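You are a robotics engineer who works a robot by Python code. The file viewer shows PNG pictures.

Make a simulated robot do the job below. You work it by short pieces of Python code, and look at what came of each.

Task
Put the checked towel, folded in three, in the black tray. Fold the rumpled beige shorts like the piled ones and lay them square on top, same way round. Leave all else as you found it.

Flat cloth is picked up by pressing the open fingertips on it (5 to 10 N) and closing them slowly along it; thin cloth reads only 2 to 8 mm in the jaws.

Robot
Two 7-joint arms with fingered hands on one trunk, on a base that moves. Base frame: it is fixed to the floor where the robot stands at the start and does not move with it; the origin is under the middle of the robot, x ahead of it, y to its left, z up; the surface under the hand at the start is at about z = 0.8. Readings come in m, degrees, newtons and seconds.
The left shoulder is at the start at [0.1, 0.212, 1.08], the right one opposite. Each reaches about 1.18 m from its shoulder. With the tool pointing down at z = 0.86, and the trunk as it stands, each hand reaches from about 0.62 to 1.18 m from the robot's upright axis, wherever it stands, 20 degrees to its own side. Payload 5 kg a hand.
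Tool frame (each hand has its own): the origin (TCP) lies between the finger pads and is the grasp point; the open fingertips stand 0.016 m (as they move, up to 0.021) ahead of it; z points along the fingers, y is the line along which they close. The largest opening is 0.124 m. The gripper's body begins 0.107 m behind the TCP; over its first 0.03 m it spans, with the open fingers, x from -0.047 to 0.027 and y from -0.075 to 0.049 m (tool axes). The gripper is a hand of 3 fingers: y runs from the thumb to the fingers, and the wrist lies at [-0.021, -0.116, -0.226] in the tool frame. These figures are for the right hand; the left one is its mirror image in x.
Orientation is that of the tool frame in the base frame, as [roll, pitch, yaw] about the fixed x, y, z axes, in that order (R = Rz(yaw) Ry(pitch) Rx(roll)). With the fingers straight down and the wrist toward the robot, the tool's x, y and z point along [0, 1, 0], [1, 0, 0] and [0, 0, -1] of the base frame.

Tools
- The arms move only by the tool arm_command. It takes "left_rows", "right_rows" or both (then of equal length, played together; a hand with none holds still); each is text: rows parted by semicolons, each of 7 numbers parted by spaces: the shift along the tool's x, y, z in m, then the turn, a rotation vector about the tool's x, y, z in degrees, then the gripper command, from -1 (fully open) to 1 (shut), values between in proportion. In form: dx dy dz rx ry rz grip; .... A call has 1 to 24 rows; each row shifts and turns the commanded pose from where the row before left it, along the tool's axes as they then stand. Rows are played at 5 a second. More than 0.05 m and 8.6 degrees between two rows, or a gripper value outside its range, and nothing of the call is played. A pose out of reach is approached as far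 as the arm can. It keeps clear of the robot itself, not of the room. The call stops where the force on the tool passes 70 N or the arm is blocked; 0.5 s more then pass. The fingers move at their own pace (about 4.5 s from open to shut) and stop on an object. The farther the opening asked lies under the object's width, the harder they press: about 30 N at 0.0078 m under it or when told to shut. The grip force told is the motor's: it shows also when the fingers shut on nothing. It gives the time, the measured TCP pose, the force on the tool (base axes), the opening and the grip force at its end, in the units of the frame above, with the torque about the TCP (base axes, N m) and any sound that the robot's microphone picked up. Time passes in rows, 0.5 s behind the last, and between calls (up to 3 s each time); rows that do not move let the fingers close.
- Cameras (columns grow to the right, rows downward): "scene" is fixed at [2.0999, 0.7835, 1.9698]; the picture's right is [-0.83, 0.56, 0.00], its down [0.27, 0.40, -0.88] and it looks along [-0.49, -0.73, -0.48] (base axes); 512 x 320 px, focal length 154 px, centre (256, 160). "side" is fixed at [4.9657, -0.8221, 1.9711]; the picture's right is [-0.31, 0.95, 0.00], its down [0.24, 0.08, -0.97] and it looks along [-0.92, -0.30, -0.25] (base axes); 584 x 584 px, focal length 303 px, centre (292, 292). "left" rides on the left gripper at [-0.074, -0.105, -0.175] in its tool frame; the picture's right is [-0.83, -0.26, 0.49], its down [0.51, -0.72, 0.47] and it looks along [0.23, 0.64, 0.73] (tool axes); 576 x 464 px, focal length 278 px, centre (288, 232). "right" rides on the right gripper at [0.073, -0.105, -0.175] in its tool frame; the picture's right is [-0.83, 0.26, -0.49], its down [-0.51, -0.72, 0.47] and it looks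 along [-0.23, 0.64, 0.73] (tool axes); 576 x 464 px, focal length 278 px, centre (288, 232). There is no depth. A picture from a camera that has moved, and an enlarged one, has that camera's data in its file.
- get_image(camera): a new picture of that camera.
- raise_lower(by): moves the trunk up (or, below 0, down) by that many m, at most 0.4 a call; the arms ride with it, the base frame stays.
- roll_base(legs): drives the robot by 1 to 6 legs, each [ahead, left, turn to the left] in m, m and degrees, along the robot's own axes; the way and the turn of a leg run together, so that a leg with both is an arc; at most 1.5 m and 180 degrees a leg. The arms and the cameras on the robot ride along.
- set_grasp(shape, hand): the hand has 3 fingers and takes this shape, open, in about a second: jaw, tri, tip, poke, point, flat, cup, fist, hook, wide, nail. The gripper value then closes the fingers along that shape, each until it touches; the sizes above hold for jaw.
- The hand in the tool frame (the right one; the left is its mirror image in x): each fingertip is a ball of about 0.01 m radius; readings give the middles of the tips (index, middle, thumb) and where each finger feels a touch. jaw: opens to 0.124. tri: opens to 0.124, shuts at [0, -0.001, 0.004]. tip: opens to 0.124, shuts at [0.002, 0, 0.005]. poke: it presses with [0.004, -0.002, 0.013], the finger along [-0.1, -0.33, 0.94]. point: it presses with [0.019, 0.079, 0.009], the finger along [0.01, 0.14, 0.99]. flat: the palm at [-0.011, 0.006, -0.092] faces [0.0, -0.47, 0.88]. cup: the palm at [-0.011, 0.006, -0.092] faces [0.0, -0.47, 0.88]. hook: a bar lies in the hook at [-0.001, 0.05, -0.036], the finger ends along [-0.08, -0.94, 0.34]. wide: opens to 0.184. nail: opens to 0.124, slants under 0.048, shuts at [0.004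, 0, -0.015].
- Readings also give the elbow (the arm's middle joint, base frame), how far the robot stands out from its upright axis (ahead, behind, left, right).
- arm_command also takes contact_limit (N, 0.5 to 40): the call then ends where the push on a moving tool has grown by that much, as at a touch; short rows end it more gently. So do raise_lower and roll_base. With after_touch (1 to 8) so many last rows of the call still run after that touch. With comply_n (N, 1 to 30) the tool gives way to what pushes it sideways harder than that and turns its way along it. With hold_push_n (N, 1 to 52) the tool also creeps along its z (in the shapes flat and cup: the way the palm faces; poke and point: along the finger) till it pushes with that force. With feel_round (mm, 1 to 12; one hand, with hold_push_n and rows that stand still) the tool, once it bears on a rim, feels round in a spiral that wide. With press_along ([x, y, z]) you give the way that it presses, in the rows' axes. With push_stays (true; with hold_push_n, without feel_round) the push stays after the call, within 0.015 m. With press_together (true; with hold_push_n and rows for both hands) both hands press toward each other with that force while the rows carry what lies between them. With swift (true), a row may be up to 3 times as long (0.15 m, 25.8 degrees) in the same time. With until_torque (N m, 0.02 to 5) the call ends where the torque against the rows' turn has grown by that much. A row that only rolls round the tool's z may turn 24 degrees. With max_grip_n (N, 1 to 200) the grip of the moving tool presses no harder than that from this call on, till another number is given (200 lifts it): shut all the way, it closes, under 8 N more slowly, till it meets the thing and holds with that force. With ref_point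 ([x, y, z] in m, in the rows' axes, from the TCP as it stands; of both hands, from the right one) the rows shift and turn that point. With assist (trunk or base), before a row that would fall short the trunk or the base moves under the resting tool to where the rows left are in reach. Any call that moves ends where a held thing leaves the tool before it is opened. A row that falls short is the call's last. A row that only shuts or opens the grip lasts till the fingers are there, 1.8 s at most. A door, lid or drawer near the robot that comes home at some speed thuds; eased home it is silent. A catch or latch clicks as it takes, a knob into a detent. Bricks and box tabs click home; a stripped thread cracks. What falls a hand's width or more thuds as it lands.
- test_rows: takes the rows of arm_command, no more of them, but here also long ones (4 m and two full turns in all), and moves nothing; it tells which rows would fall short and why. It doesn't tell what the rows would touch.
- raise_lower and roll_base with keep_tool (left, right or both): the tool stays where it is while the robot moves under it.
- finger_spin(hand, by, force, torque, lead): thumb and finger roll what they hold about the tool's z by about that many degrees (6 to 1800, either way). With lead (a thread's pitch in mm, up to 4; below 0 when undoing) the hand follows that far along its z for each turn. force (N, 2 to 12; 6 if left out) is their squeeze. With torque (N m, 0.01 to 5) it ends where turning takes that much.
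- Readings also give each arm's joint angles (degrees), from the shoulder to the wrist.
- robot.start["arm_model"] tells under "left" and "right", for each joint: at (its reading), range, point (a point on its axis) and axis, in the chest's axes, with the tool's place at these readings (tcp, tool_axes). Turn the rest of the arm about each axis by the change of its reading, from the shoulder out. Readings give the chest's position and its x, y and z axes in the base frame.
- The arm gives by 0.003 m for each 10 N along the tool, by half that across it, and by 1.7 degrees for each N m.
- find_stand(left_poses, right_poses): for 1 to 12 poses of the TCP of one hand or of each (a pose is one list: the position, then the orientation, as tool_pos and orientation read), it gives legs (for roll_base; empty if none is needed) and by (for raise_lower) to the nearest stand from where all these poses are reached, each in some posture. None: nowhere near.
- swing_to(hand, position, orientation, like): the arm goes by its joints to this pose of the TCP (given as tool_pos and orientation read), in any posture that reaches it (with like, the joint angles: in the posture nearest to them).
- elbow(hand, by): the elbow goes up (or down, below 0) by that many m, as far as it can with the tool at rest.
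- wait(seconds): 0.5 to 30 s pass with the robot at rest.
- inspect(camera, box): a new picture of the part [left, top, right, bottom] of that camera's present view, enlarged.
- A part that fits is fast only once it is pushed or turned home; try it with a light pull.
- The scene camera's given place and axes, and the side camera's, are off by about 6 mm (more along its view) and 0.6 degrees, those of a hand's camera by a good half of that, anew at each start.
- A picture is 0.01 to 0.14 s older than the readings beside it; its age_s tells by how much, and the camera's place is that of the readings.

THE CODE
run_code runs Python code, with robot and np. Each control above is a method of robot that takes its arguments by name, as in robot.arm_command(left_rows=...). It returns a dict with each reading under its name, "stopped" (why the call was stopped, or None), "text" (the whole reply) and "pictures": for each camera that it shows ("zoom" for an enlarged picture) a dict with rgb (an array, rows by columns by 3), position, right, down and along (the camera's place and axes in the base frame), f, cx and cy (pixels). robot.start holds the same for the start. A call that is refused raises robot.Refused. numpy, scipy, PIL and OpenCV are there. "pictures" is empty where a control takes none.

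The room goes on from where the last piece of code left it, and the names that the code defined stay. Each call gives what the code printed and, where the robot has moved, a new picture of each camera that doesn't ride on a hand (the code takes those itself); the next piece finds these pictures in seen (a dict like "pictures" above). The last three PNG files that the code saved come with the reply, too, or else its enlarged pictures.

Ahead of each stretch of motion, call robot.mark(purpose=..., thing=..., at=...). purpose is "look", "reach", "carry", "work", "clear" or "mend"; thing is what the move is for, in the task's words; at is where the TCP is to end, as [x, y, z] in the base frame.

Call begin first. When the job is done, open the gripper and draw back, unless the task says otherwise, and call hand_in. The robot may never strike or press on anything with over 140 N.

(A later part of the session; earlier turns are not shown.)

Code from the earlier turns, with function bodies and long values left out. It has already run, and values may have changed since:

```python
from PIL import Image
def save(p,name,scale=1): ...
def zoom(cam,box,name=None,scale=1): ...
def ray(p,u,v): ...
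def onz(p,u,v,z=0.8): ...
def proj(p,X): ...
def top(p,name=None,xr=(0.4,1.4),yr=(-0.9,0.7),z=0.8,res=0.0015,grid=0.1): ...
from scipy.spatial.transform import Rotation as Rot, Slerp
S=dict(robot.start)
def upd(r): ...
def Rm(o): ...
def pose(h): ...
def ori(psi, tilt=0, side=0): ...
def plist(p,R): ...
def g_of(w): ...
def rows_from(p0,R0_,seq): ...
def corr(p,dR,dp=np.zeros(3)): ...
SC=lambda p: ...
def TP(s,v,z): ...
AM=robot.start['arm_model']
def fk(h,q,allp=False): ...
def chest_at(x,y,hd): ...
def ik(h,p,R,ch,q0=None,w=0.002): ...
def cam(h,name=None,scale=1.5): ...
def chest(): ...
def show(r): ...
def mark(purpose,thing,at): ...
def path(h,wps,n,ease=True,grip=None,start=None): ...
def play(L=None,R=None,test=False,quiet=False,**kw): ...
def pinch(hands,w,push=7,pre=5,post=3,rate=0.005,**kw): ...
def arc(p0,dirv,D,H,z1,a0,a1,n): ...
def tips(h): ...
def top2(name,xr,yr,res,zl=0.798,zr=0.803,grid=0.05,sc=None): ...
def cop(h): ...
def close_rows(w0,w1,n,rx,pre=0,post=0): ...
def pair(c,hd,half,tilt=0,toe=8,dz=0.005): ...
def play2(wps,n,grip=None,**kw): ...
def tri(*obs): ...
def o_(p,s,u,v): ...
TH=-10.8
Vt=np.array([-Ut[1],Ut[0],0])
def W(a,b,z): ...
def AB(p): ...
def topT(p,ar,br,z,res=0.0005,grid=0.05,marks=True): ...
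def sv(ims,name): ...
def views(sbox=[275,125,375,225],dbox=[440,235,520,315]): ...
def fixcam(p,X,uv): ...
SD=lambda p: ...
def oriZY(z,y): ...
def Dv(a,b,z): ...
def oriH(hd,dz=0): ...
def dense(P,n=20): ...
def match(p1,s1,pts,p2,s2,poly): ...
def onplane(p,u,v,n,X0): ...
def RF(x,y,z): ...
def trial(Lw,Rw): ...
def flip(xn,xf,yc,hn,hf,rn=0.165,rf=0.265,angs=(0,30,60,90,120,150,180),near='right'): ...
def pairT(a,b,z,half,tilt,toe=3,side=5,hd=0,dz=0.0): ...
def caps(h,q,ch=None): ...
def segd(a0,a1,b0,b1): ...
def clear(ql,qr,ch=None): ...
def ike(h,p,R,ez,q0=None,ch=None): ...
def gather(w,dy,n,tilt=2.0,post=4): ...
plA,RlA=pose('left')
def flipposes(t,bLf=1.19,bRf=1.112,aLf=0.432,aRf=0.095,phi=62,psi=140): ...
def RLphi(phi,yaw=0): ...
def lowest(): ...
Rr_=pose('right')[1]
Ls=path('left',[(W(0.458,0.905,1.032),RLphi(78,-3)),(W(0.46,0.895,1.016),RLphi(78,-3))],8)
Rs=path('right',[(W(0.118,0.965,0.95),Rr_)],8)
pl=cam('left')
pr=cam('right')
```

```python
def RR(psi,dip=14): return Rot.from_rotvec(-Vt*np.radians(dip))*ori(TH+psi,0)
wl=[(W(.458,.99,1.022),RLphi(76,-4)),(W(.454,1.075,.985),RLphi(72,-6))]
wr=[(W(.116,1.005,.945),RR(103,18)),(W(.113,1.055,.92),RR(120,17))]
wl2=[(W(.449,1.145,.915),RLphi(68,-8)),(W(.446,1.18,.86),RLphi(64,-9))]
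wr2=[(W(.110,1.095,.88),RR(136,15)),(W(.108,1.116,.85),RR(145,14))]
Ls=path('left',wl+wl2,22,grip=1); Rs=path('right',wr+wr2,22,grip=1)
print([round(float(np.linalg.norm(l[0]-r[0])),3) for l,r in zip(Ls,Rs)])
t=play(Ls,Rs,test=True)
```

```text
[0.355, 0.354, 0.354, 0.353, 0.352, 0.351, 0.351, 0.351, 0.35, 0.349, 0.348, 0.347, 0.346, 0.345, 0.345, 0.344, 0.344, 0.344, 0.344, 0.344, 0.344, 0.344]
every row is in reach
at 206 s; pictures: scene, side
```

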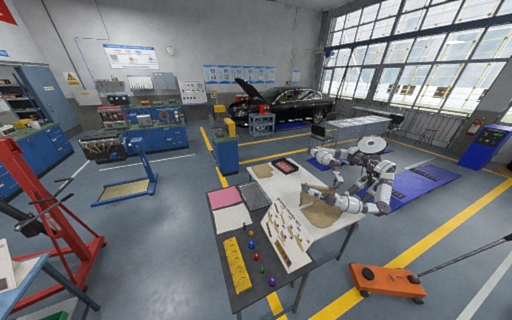

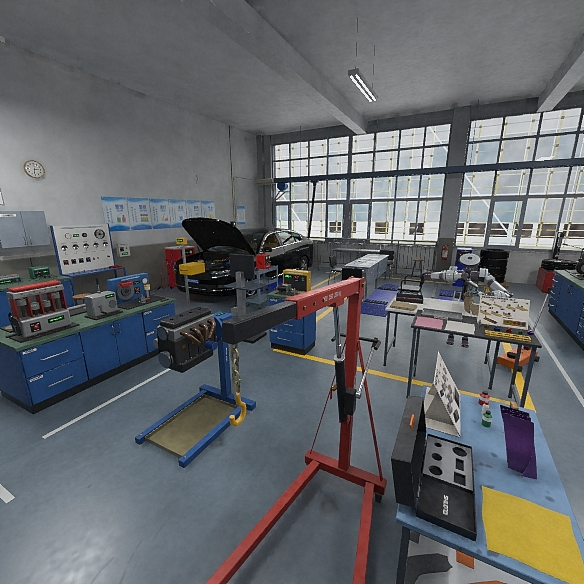

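```python
def tabclear(h,q):
    out=[]
    for k,c in caps(h,q).items():
        if k in('fing','thumb'): continue
        P=np.array([AB(p) for p in np.linspace(c[0],c[1],10)])
        dx=np.maximum(0,np.maximum(-P[:,0],P[:,0]-0.745)); dy=np.maximum(0,np.maximum(-P[:,1],P[:,1]-1.28)); dz=np.maximum(0,P[:,2]-0.8)
        out.append((round(float(np.min(np.sqrt(dx**2+dy**2+dz**2))-c[2]),3),k))
    return sorted(out)[0]
for ez in (0.94,0.88):
    ql=S['left_joint angles']; qr=S['right_joint angles']
    for i in range(1,22,3):
        ql,e=ike('left',Ls[i][0],Ls[i][1],ez,ql); o=ik('right',Rs[i][0],Rs[i][1],chest(),qr); qr=o[0]
        print(i,np.round(ql),round(e,4),np.round(AB(caps('left',ql)['elbow'][0]),2),tabclear('left',ql),clear(ql,qr)[:3],np.round(qr))
print(AM['left']['range'])
```

```text
1 [104.  34. -58.  71. 136. -27.   3.] 0.0 [-0.04  1.34  0.94] (0.075, 'elbow') (0.124, 'bulb', 'fing') [118.  33. -68. 118.  80. -69. -11.]
4 [104.  36. -55.  70. 135. -32.   2.] 0.0 [-0.05  1.35  0.94] (0.083, 'bulb') (0.138, 'bulb', 'fing') [119.  29. -69. 114.  84. -71. -20.]
7 [103.  38. -52.  67. 135. -39.   0.] 0.0 [-0.06  1.37  0.94] (0.089, 'bulb') (0.151, 'bulb', 'fing') [120.  25. -71. 110.  89. -72. -29.]
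10 [102.  40. -51.  63. 138. -45.  -6.] 0.0 [-0.07  1.38  0.94] (0.093, 'bulb') (0.159, 'bulb', 'fing') [121.  20. -73. 105.  94. -74. -39.]
13 [102.  41. -53.  58. 141. -51. -12.] 0.0 [-0.08  1.39  0.94] (0.094, 'bulb') (0.161, 'bulb', 'fing') [121.  16. -76.  99.  98. -76. -49.]
16 [102.  41. -55.  52. 145. -56. -19.] 0.0 [-0.08  1.39  0.94] (0.092, 'bulb') (0.158, 'bulb', 'fing') [121.  12. -78.  94. 102. -78. -58.]
19 [102.  41. -58.  48. 146. -59. -24.] 0.0 [-0.08  1.39  0.94] (0.076, 'hand') (0.152, 'bulb', 'fing') [121.   9. -80.  91. 104. -80. -65.]
1 [ 96.  27. -39.  71. 112. -36.  14.] 0.0 [-0.04  1.29  0.88] (0.011, 'elbow') (0.108, 'bulb', 'fing') [118.  33. -68. 118.  80. -69. -11.]
4 [ 95.  29. -35.  70. 112. -41.  12.] 0.0 [-0.05  1.31  0.88] (0.017, 'elbow') (0.119, 'bulb', 'fing') [119.  29. -69. 114.  84. -71. -20.]
7 [ 94.  30. -31.  67. 112. -48.   9.] 0.0 [-0.06  1.32  0.88] (0.025, 'elbow') (0.129, 'bulb', 'fing') [120.  25. -71. 110.  89. -72. -29.]
10 [ 94.  32. -28.  63. 114. -55.   3.] 0.0 [-0.06  1.33  0.88] (0.035, 'elbow') (0.133, 'bulb', 'fing') [121.  20. -73. 105.  94. -74. -39.]
13 [ 93.  33. -27.  58. 116. -60.  -3.] 0.0 [-0.07  1.34  0.88] (0.042, 'elbow') (0.133, 'bulb', 'fing') [121.  16. -76.  99.  98. -76. -49.]
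16 [ 93.  33. -27.  52. 117. -65. -10.] 0.0 [-0.07  1.34  0.88] (0.044, 'bulb') (0.13, 'bulb', 'fing') [121.  12. -78.  94. 102. -78. -58.]
19 [ 93.  33. -26.  48. 117. -68. -15.] 0.0 [-0.07  1.34  0.88] (0.042, 'bulb') (0.124, 'bulb', 'fing') [121.   9. -80.  91. 104. -80. -65.]
[[-66.0, 170.0], [-23.0, 147.0], [-147.0, 147.0], [2.0, 144.0], [-164.0, 164.0], [-115.0, 115.0], [-172.0, 172.0]]
at 206 s; pictures: none, as the robot has not moved
```

```python
mark('work','beige shorts',Ls[12][0])
r=play(Ls[:13],Rs[:13])
print(lowest())
z1=zoom('scene',[278,165,366,240],'z1.png',1.5)
pl=cam('left'); pr=cam('right')
Image.fromarray(np.hstack([pl['rgb'],pr['rgb']]).astype(np.uint8)).resize((1728,696),Image.LANCZOS).save('h.png')
z2=zoom('side',[445,275,505,335],'z2.png')
```

```text
t 209.8 stopped: None
left [1.069 0.268 0.966] [138.1, 65.3, 31.2] F [-0.3, 0.8, 0.6] open 0.0037 gf 30.2 q [102.1, 41.3, -53.2, 60.0, 141.3, -48.6, -10.2] el [0.6039, 0.6511, 0.9441]
right [0.729 0.298 0.911] [-170.6, 13.3, -155.3] F [0.6, 0.1, -0.4] open 0.0 gf 29.8 q [127.9, 18.7, -83.2, 100.9, 103.0, -68.1, -47.6] el [0.5578, -0.192, 1.0961]
  | left joints allow a turn about the tool's z of: [50.0, -120.0]
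  | right joints allow a turn about the tool's z of: [190.0, -140.0]
[(0.098, 'left', 'bulb'), (0.117, 'left', 'elbow')]
at 210 s; pictures: scene, side, z1.png, h.png, z2.png
```

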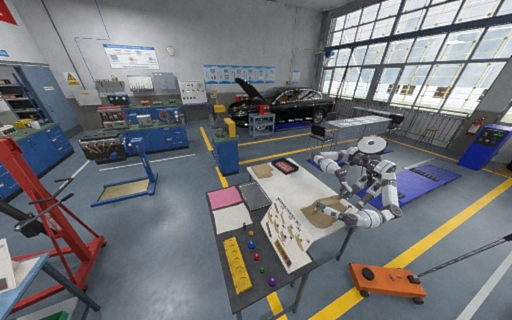

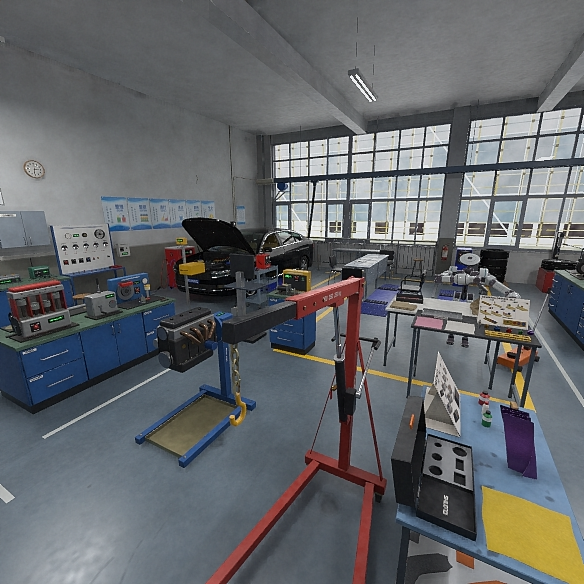

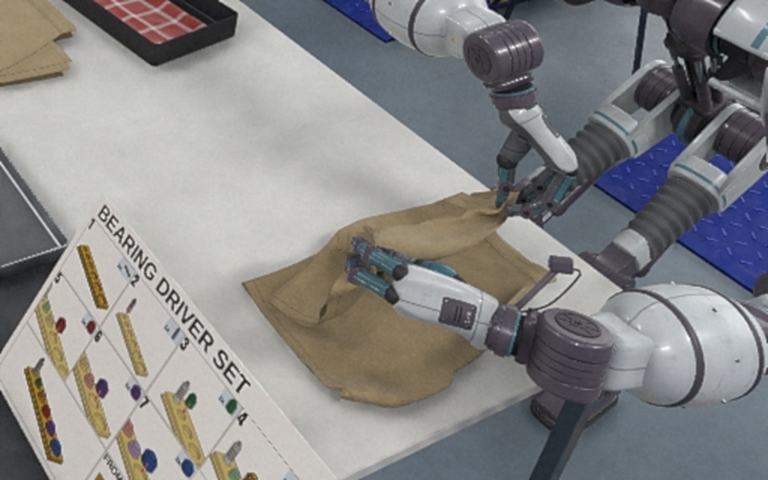

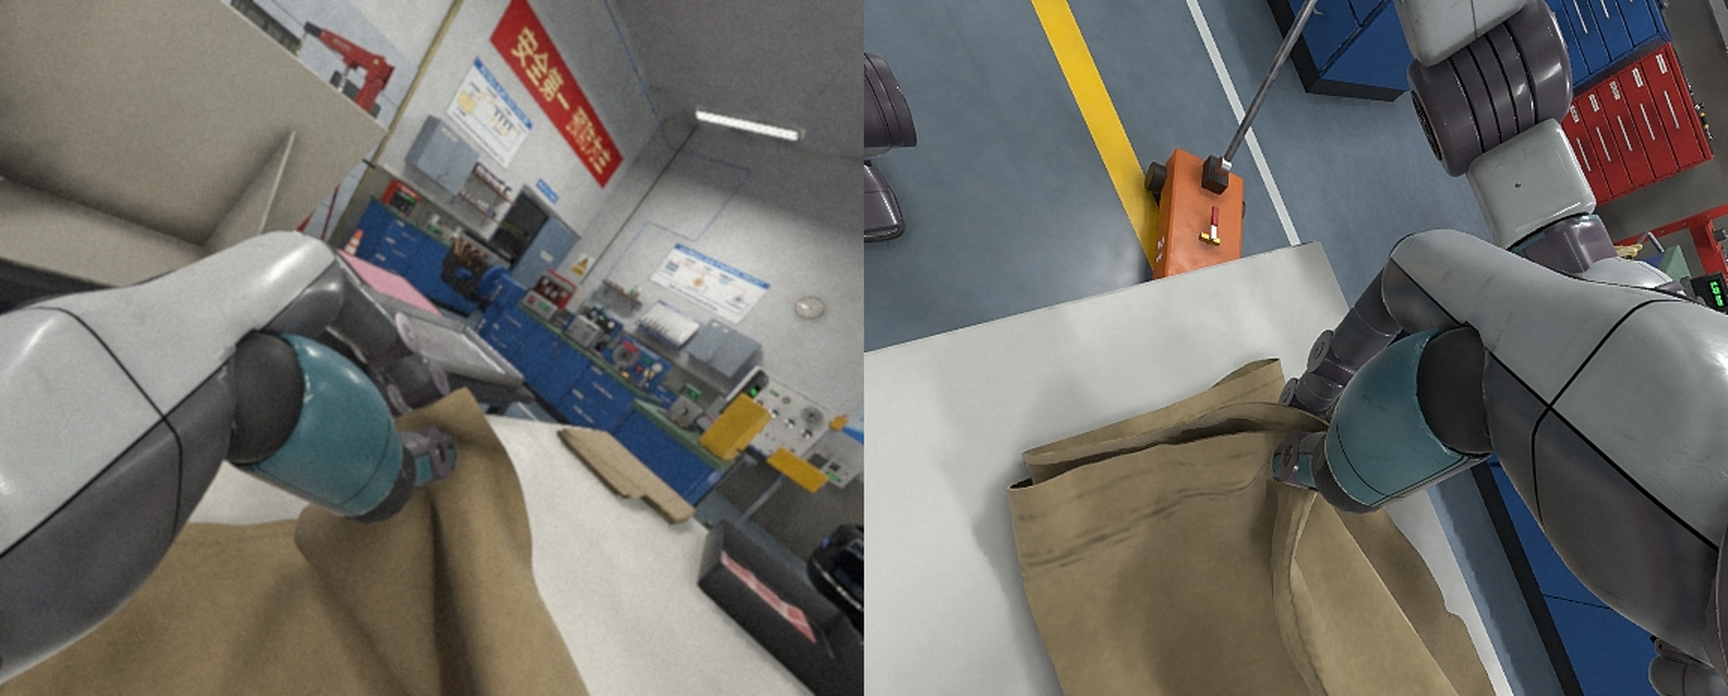

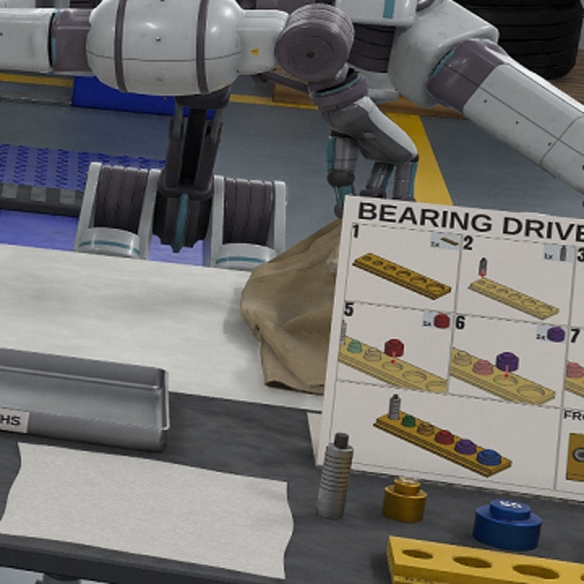

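```python
z1=zoom('scene',[300,183,345,222],'z1.png',2)
print(z1['rgb'].shape)
save(pl,'pl.png',2); save(pr,'pr.png',2)
```

```text
(320, 512, 3)
at 210 s; pictures: z1.png, pl.png, pr.png
```

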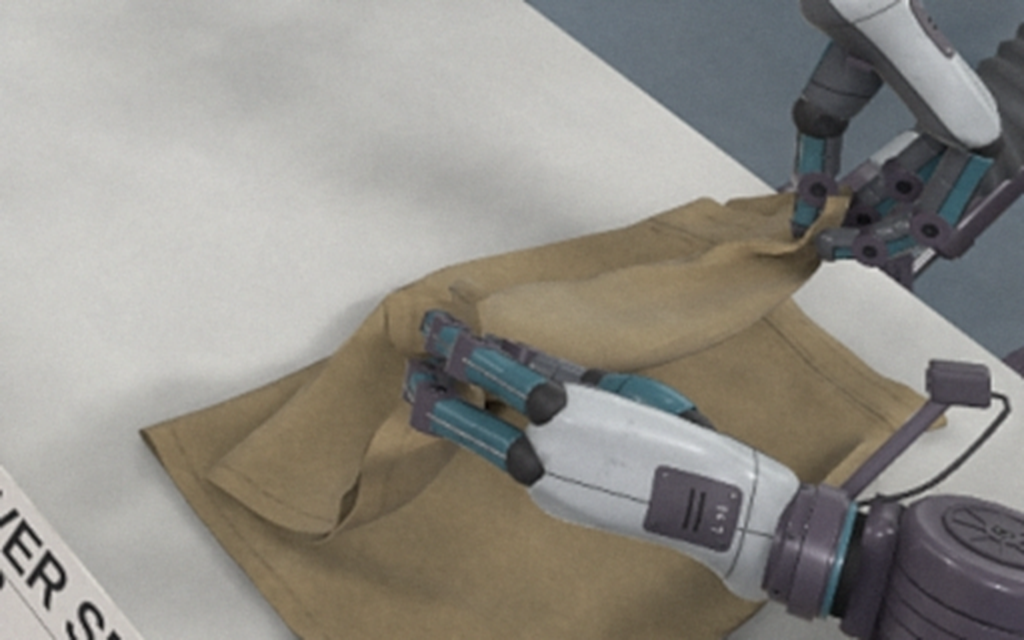

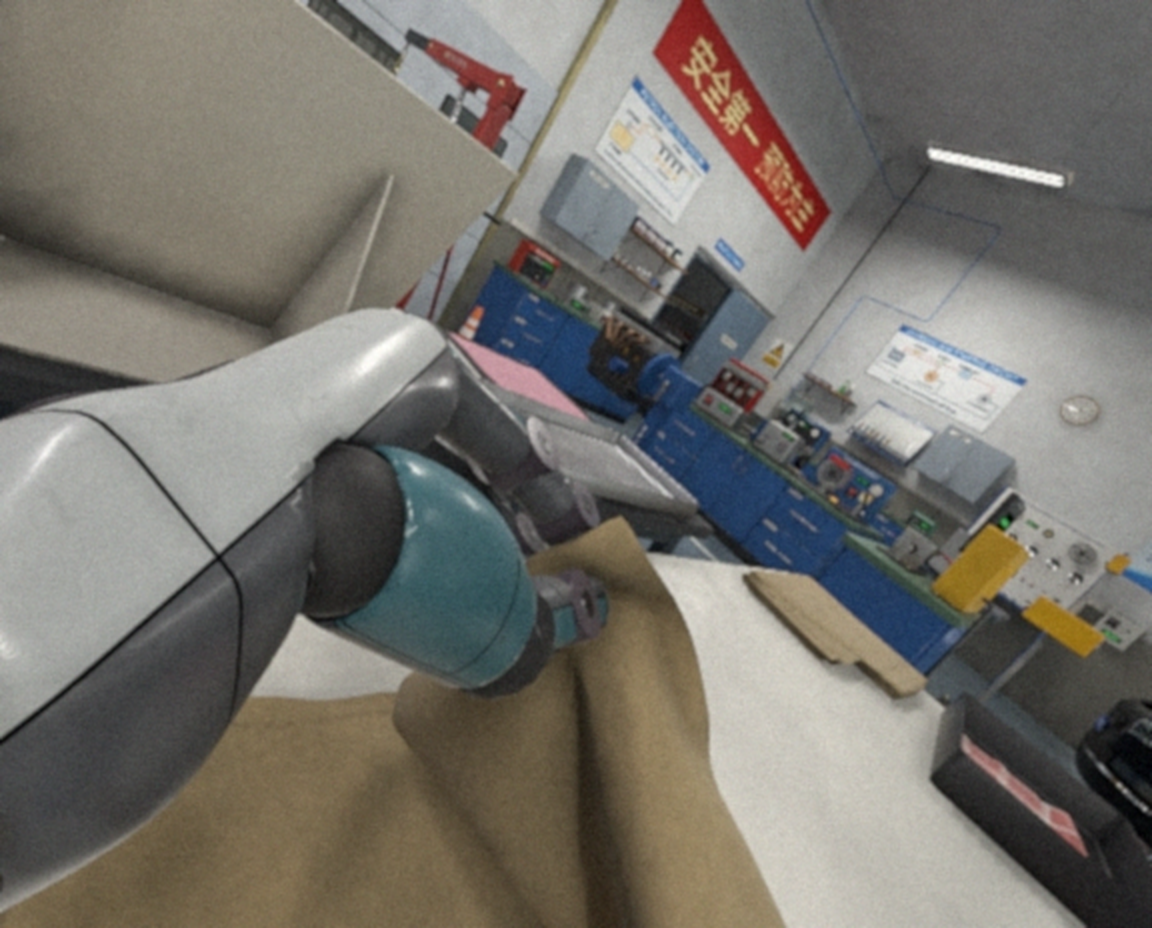

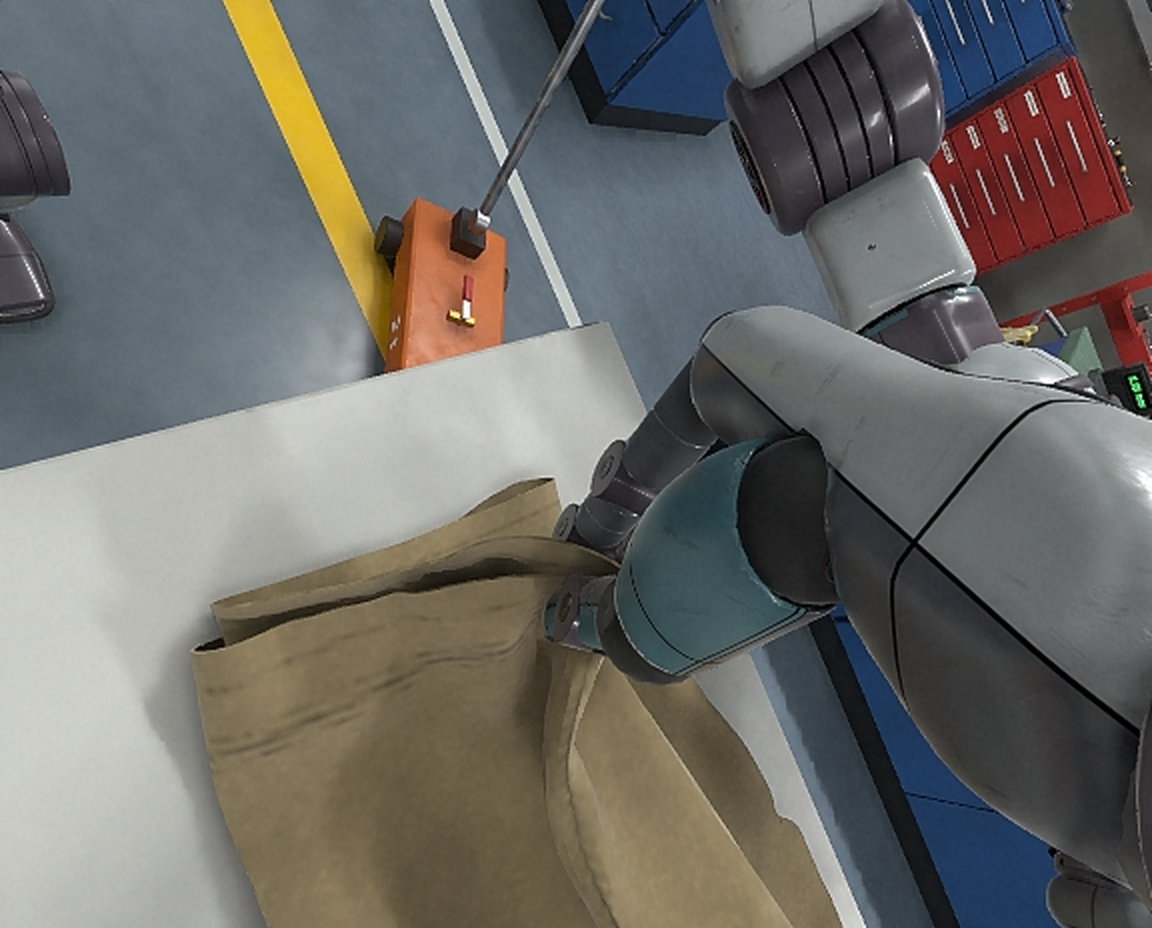

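```python
zc=SC(z1)
for n,(u,v),z in [('low inner',(141,432),.803),('up inner',(208,478),.81),('up hem bend',(325,540),.82),('waist ctr',(708,200),.82),('waistL',(945,420),.805)]:
    print(n,np.round(AB(onz(zc,u/2,v/2,z)),3))
for n,(u,v),z in [('waistL',(553,480),.805),('wc low',(212,604),.82),('wc up',(192,650),.84),('left hem dog',(800,825),.805)]:
    print(n,np.round(AB(onz(pr,u/2,v/2,z)),3))
print('left cam bend',np.round(AB(onz(pl,395/2,710/2,0.815)),3))
X,e=tri(o_(zc,2,325,540),o_(pl,2,395,712)); print(AB(X),e)
print(AB(pose('left')[0]),AB(pose('right')[0]))
z0=zoom('scene',[290,183,350,235]); 
sv([topT(SC(z0),(0.0,0.62),(0.85,1.3),0.805,res=0.0007)],'t.png')
```

```text
low inner [0.533 0.963 0.803]
up inner [0.524 1.012 0.81 ]
up hem bend [0.499 1.082 0.82 ]
waist ctr [0.07  0.958 0.82 ]
waistL [0.079 1.149 0.805]
waistL [0.079 1.156 0.805]
wc low [0.067 0.968 0.82 ]
wc up [0.078 0.955 0.84 ]
left hem dog [0.398 1.251 0.805]
left cam bend [0.514 1.078 0.815]
[0.504 1.087 0.827] 0.00026844759301645837
[0.452 1.101 0.966] [0.112 1.067 0.911]
at 210 s; pictures: t.png
```

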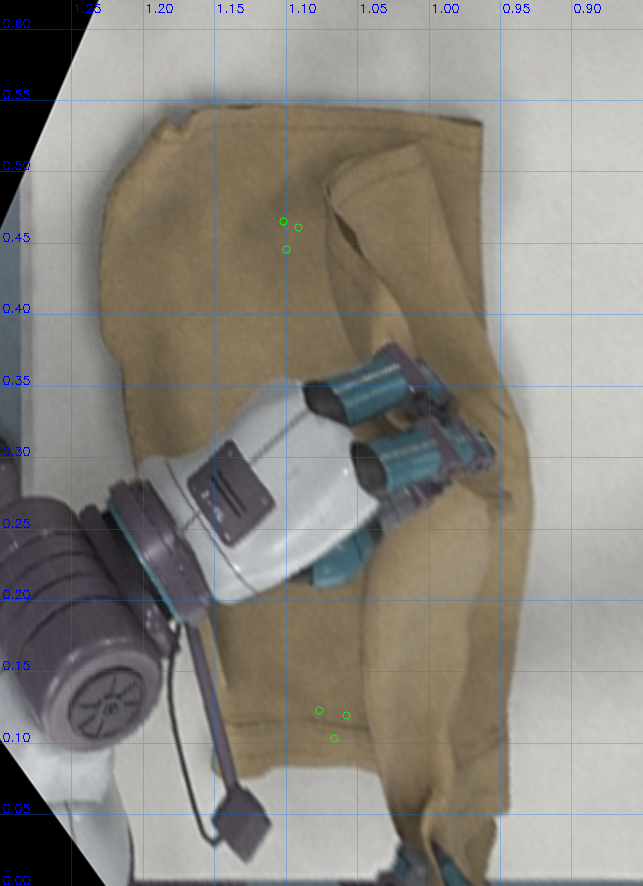

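```python
wl=[(W(.456,1.045,1.012),RLphi(74,-5)),(W(.462,.99,1.03),RLphi(76,-4)),(W(.465,.94,1.026),RLphi(77,-3))]
wr=[(W(.114,1.035,.935),RR(115,17)),(W(.118,1.005,.947),RR(104,18)),(W(.121,.985,.95),RR(97,18))]
Ls=path('left',wl,12,grip=1); Rs=path('right',wr,12,grip=1)
print([round(float(np.linalg.norm(l[0]-r[0])),3) for l,r in zip(Ls,Rs)])
mark('mend','beige shorts',Ls[-1][0])
r=play(Ls,Rs)
print(lowest())
z1=zoom('scene',[300,180,345,219],'z1.png',2)
z2=zoom('side',[450,280,490,325],'z2.png',1.5)
pl=cam('left'); pr=cam('right')
Image.fromarray(np.hstack([pl['rgb'],pr['rgb']]).astype(np.uint8)).resize((1728,696),Image.LANCZOS).save('h.png')
```

```text
[0.347, 0.347, 0.348, 0.349, 0.35, 0.352, 0.354, 0.355, 0.355, 0.355, 0.355, 0.355]
t 213.5 stopped: None
left [1.05  0.107 1.026] [126.1, 69.1, 23.1] F [-1.2, 1.2, 0.1] open 0.0037 gf 30.2 q [105.5, 34.9, -58.8, 69.6, 138.2, -29.4, 0.8] el [0.6312, 0.5999, 0.952]
right [0.723 0.215 0.95 ] [-177.8, 18.1, 176.5] F [0.8, -0.3, -0.2] open 0.0 gf 29.7 q [130.5, 32.9, -82.7, 114.6, 90.3, -59.1, -19.0] el [0.4939, -0.2929, 1.1151]
  | left joints allow a turn about the tool's z of: [70.0, -120.0]
  | right joints allow a turn about the tool's z of: [160.0, -170.0]
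[(0.09, 'left', 'elbow'), (0.091, 'left', 'bulb')]
at 214 s; pictures: scene, side, z1.png, z2.png, h.png
```

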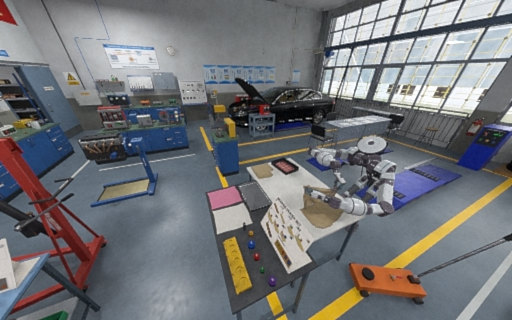

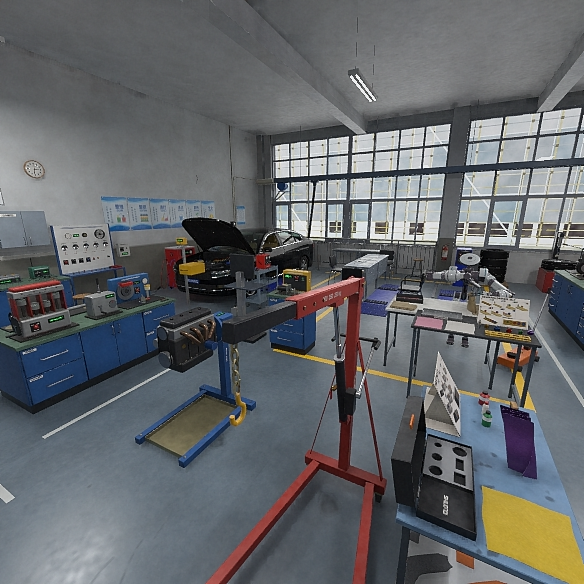

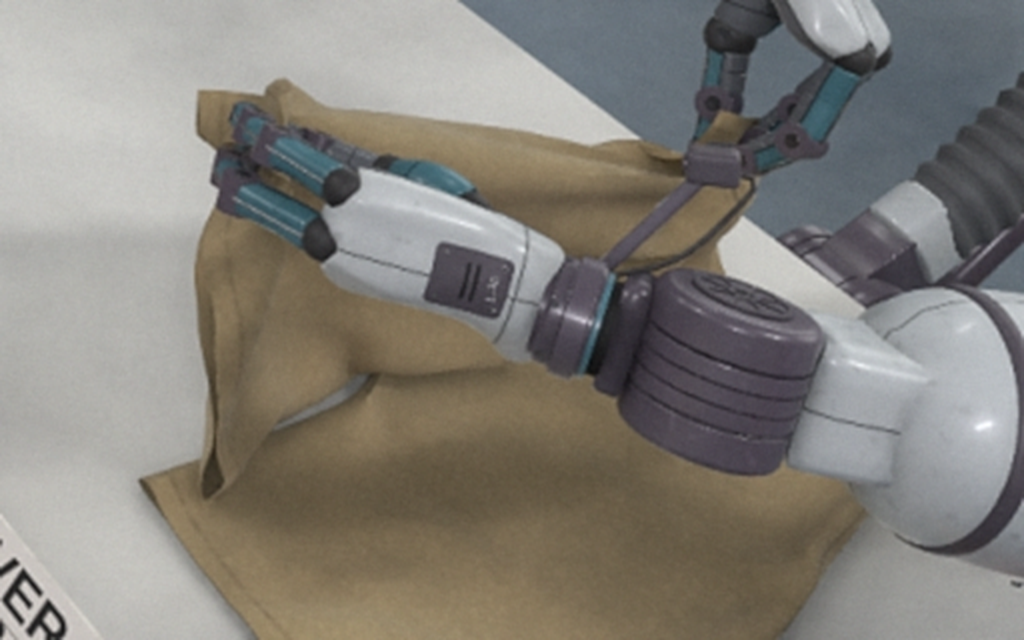

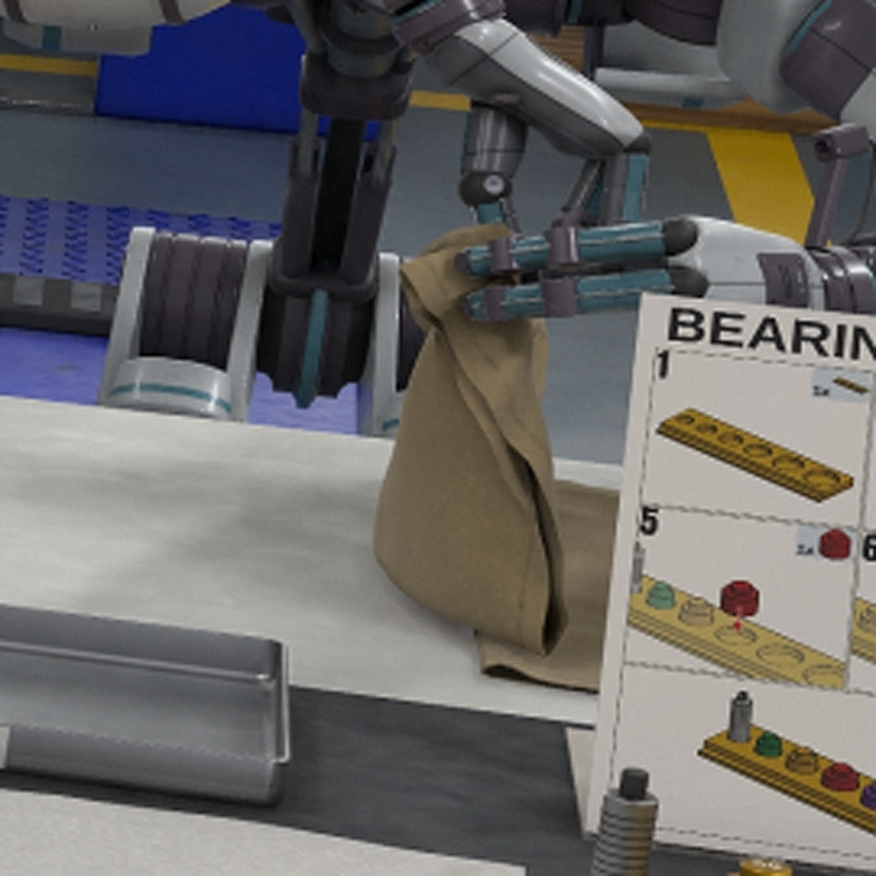

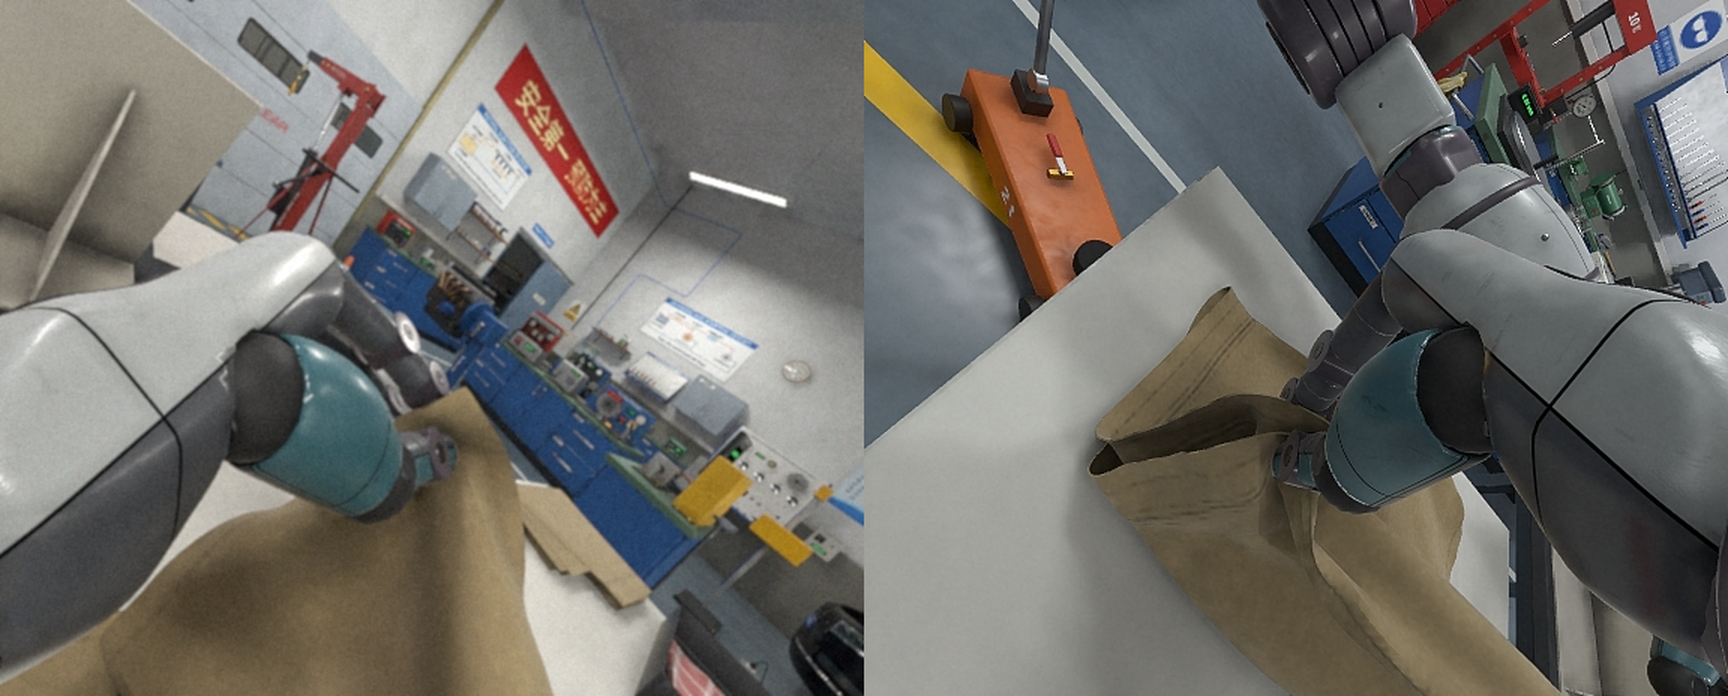

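```python
zc=SC(z1); zd=SD(z2)
X,e=tri(o_(zc,2,208,498),o_(zd,1.5,548,655)); print('up inner',AB(X),e)
X,e=tri(o_(zc,2,141,482),o_(zd,1.5,482,672)); print('low inner',AB(X),e)
X,e=tri(o_(zc,2,198,92),o_(zd,1.5,402,262)); print('outer corner',AB(X),e)
X,e=tri(o_(zc,2,280,80),o_(zd,1.5,470,228)); print('ridge end',AB(X),e)
print(AB(pose('left')[0]))
```

```text
up inner [0.516 1.001 0.819] 0.0009328875268304671
low inner [0.538 0.968 0.809] 0.0007523893971265569
outer corner [0.483 0.898 1.039] 0.0013557464338823971
ridge end [0.453 0.93  1.059] 0.0007278279764929236
[0.464 0.939 1.026]
at 214 s; pictures: none, as the robot has not moved
```

```python
wl=[(W(.466,.895,1.03),RLphi(78,-3))]
wr=[(W(.128,.968,.952),RR(90,18))]
Ls=path('left',wl,5,grip=1); Rs=path('right',wr,5,grip=1)
print([round(float(np.linalg.norm(l[0]-r[0])),3) for l,r in zip(Ls,Rs)])
mark('mend','beige shorts',Ls[-1][0])
r=play(Ls,Rs)
print(lowest())
z1=zoom('scene',[300,180,345,219],'z1.png',2)
z2=zoom('side',[450,280,490,325],'z2.png',1.5)
```

```text
[0.354, 0.354, 0.354, 0.354, 0.354]
t 215.8 stopped: None
left [1.045 0.063 1.029] [124.6, 70.0, 22.1] F [-1.5, 1.2, 0.3] open 0.0037 gf 30.1 q [106.1, 32.1, -60.2, 70.1, 135.8, -25.6, 3.9] el [0.639, 0.577, 0.9509]
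right [0.726 0.198 0.952] [-180.0, 17.9, 168.9] F [1.1, -0.1, -0.1] open 0.0 gf 29.4 q [130.3, 35.4, -82.6, 116.5, 86.2, -58.1, -11.3] el [0.4801, -0.308, 1.1133]
  | left joints allow a turn about the tool's z of: [70.0, -120.0]
  | right joints allow a turn about the tool's z of: [160.0, -170.0]
[(0.08, 'left', 'elbow'), (0.09, 'left', 'bulb')]
at 216 s; pictures: scene, side, z1.png, z2.png
```

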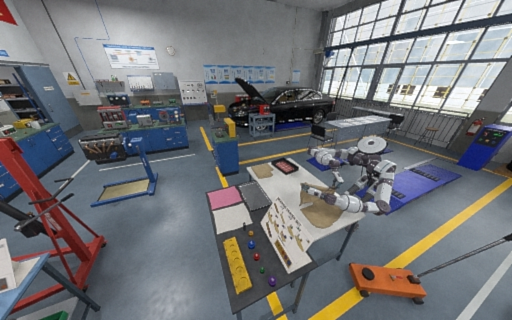

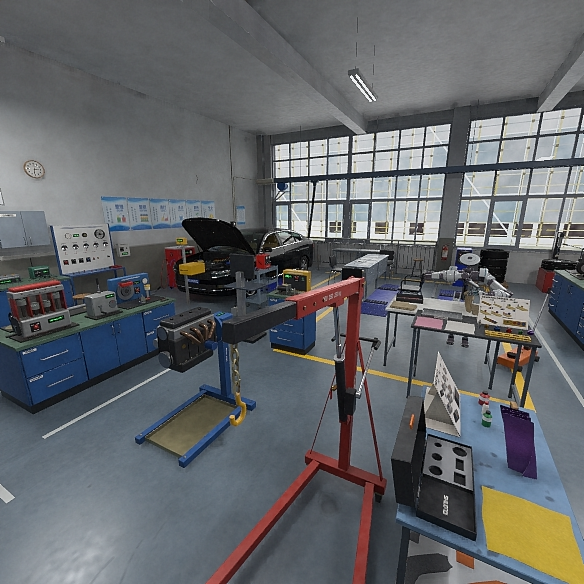

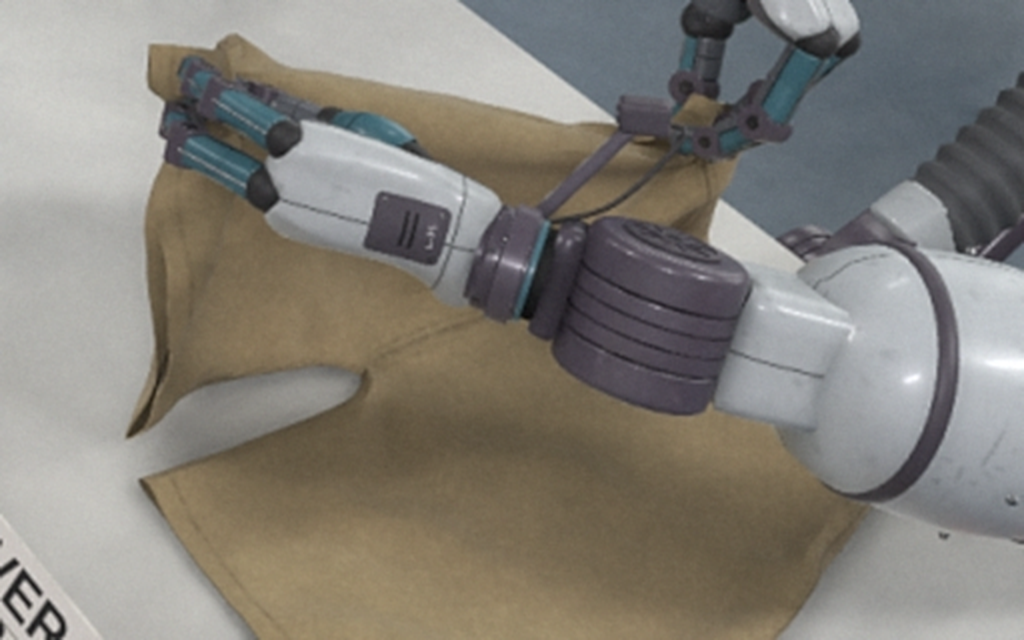

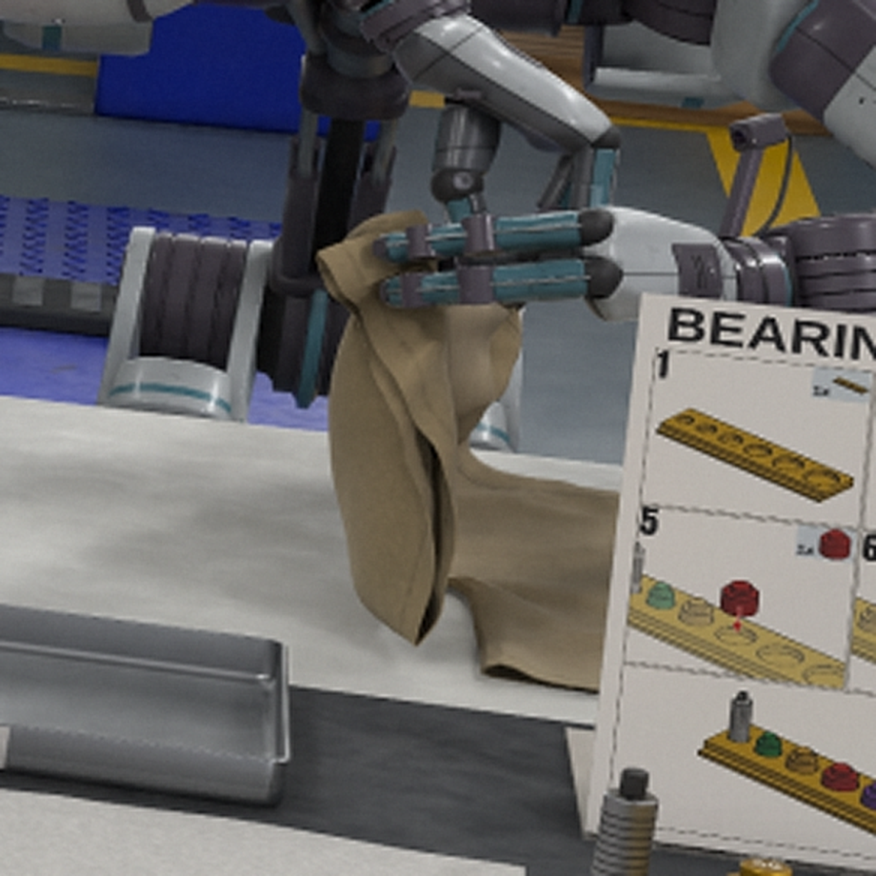

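```python
zc=SC(z1); zd=SD(z2)
X,e=tri(o_(zc,2,128,437),o_(zd,1.5,418,645)); print('up inner',AB(X),e)
wl=[(W(.466,.93,1.015),RLphi(78,-3)),(W(.466,.965,.992),RLphi(77,-4)),(W(.465,1.012,.965),RLphi(76,-5)),(W(.463,1.065,.932),RLphi(74,-6))]
wr=[(W(.124,.988,.948),RR(98,18)),(W(.12,1.01,.94),RR(106,18)),(W(.117,1.04,.925),RR(116,17)),(W(.115,1.07,.902),RR(127,16))]
Ls=path('left',wl,12,grip=1); Rs=path('right',wr,12,grip=1)
print([round(float(np.linalg.norm(l[0]-r[0])),3) for l,r in zip(Ls,Rs)])
ql,e=ike('left',Ls[-1][0],Ls[-1][1],0.94); qr=ik('right',Rs[-1][0],Rs[-1][1],chest())[0]; print(tabclear('left',ql),clear(ql,qr))
mark('work','beige shorts',Ls[-1][0])
r=play(Ls,Rs)
print(lowest())
z1=zoom('scene',[300,183,345,222],'z1.png',2)
z0=zoom('scene',[290,183,350,235]); 
sv([topT(SC(z0),(0.0,0.62),(0.85,1.3),0.805,res=0.0007)],'t.png')
pl=cam('left'); pr=cam('right')
Image.fromarray(np.hstack([pl['rgb'],pr['rgb']]).astype(np.uint8)).resize((1728,696),Image.LANCZOS).save('h.png')
```

```text
up inner [0.524 0.936 0.814] 0.002047117433036264
[0.354, 0.353, 0.353, 0.352, 0.353, 0.352, 0.352, 0.351, 0.35, 0.35, 0.35, 0.349]
(0.062, 'bulb') (0.138, 'bulb', 'fing', 0.854, 'Lbulb')
t 219.6 stopped: None
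left [1.073 0.23  0.932] [131.2, 67.7, 25.2] F [-0.5, 0.7, 0.9] open 0.0017 gf 29.9 q [96.7, 35.9, -46.3, 58.2, 138.1, -47.7, -11.5] el [0.6059, 0.6148, 0.902]
right [0.732 0.3   0.902] [-170.4, 12.6, -152.6] F [0.7, -0.2, -0.5] open 0.0 gf 30.0 q [127.1, 17.8, -83.3, 99.3, 104.0, -69.3, -51.1] el [0.5609, -0.1859, 1.0899]
  | left joints allow a turn about the tool's z of: [40.0, -120.0]
  | right joints allow a turn about the tool's z of: [190.0, -140.0]
[(0.042, 'left', 'bulb'), (0.064, 'left', 'elbow')]
at 220 s; pictures: scene, side, z1.png, t.png, h.png
```

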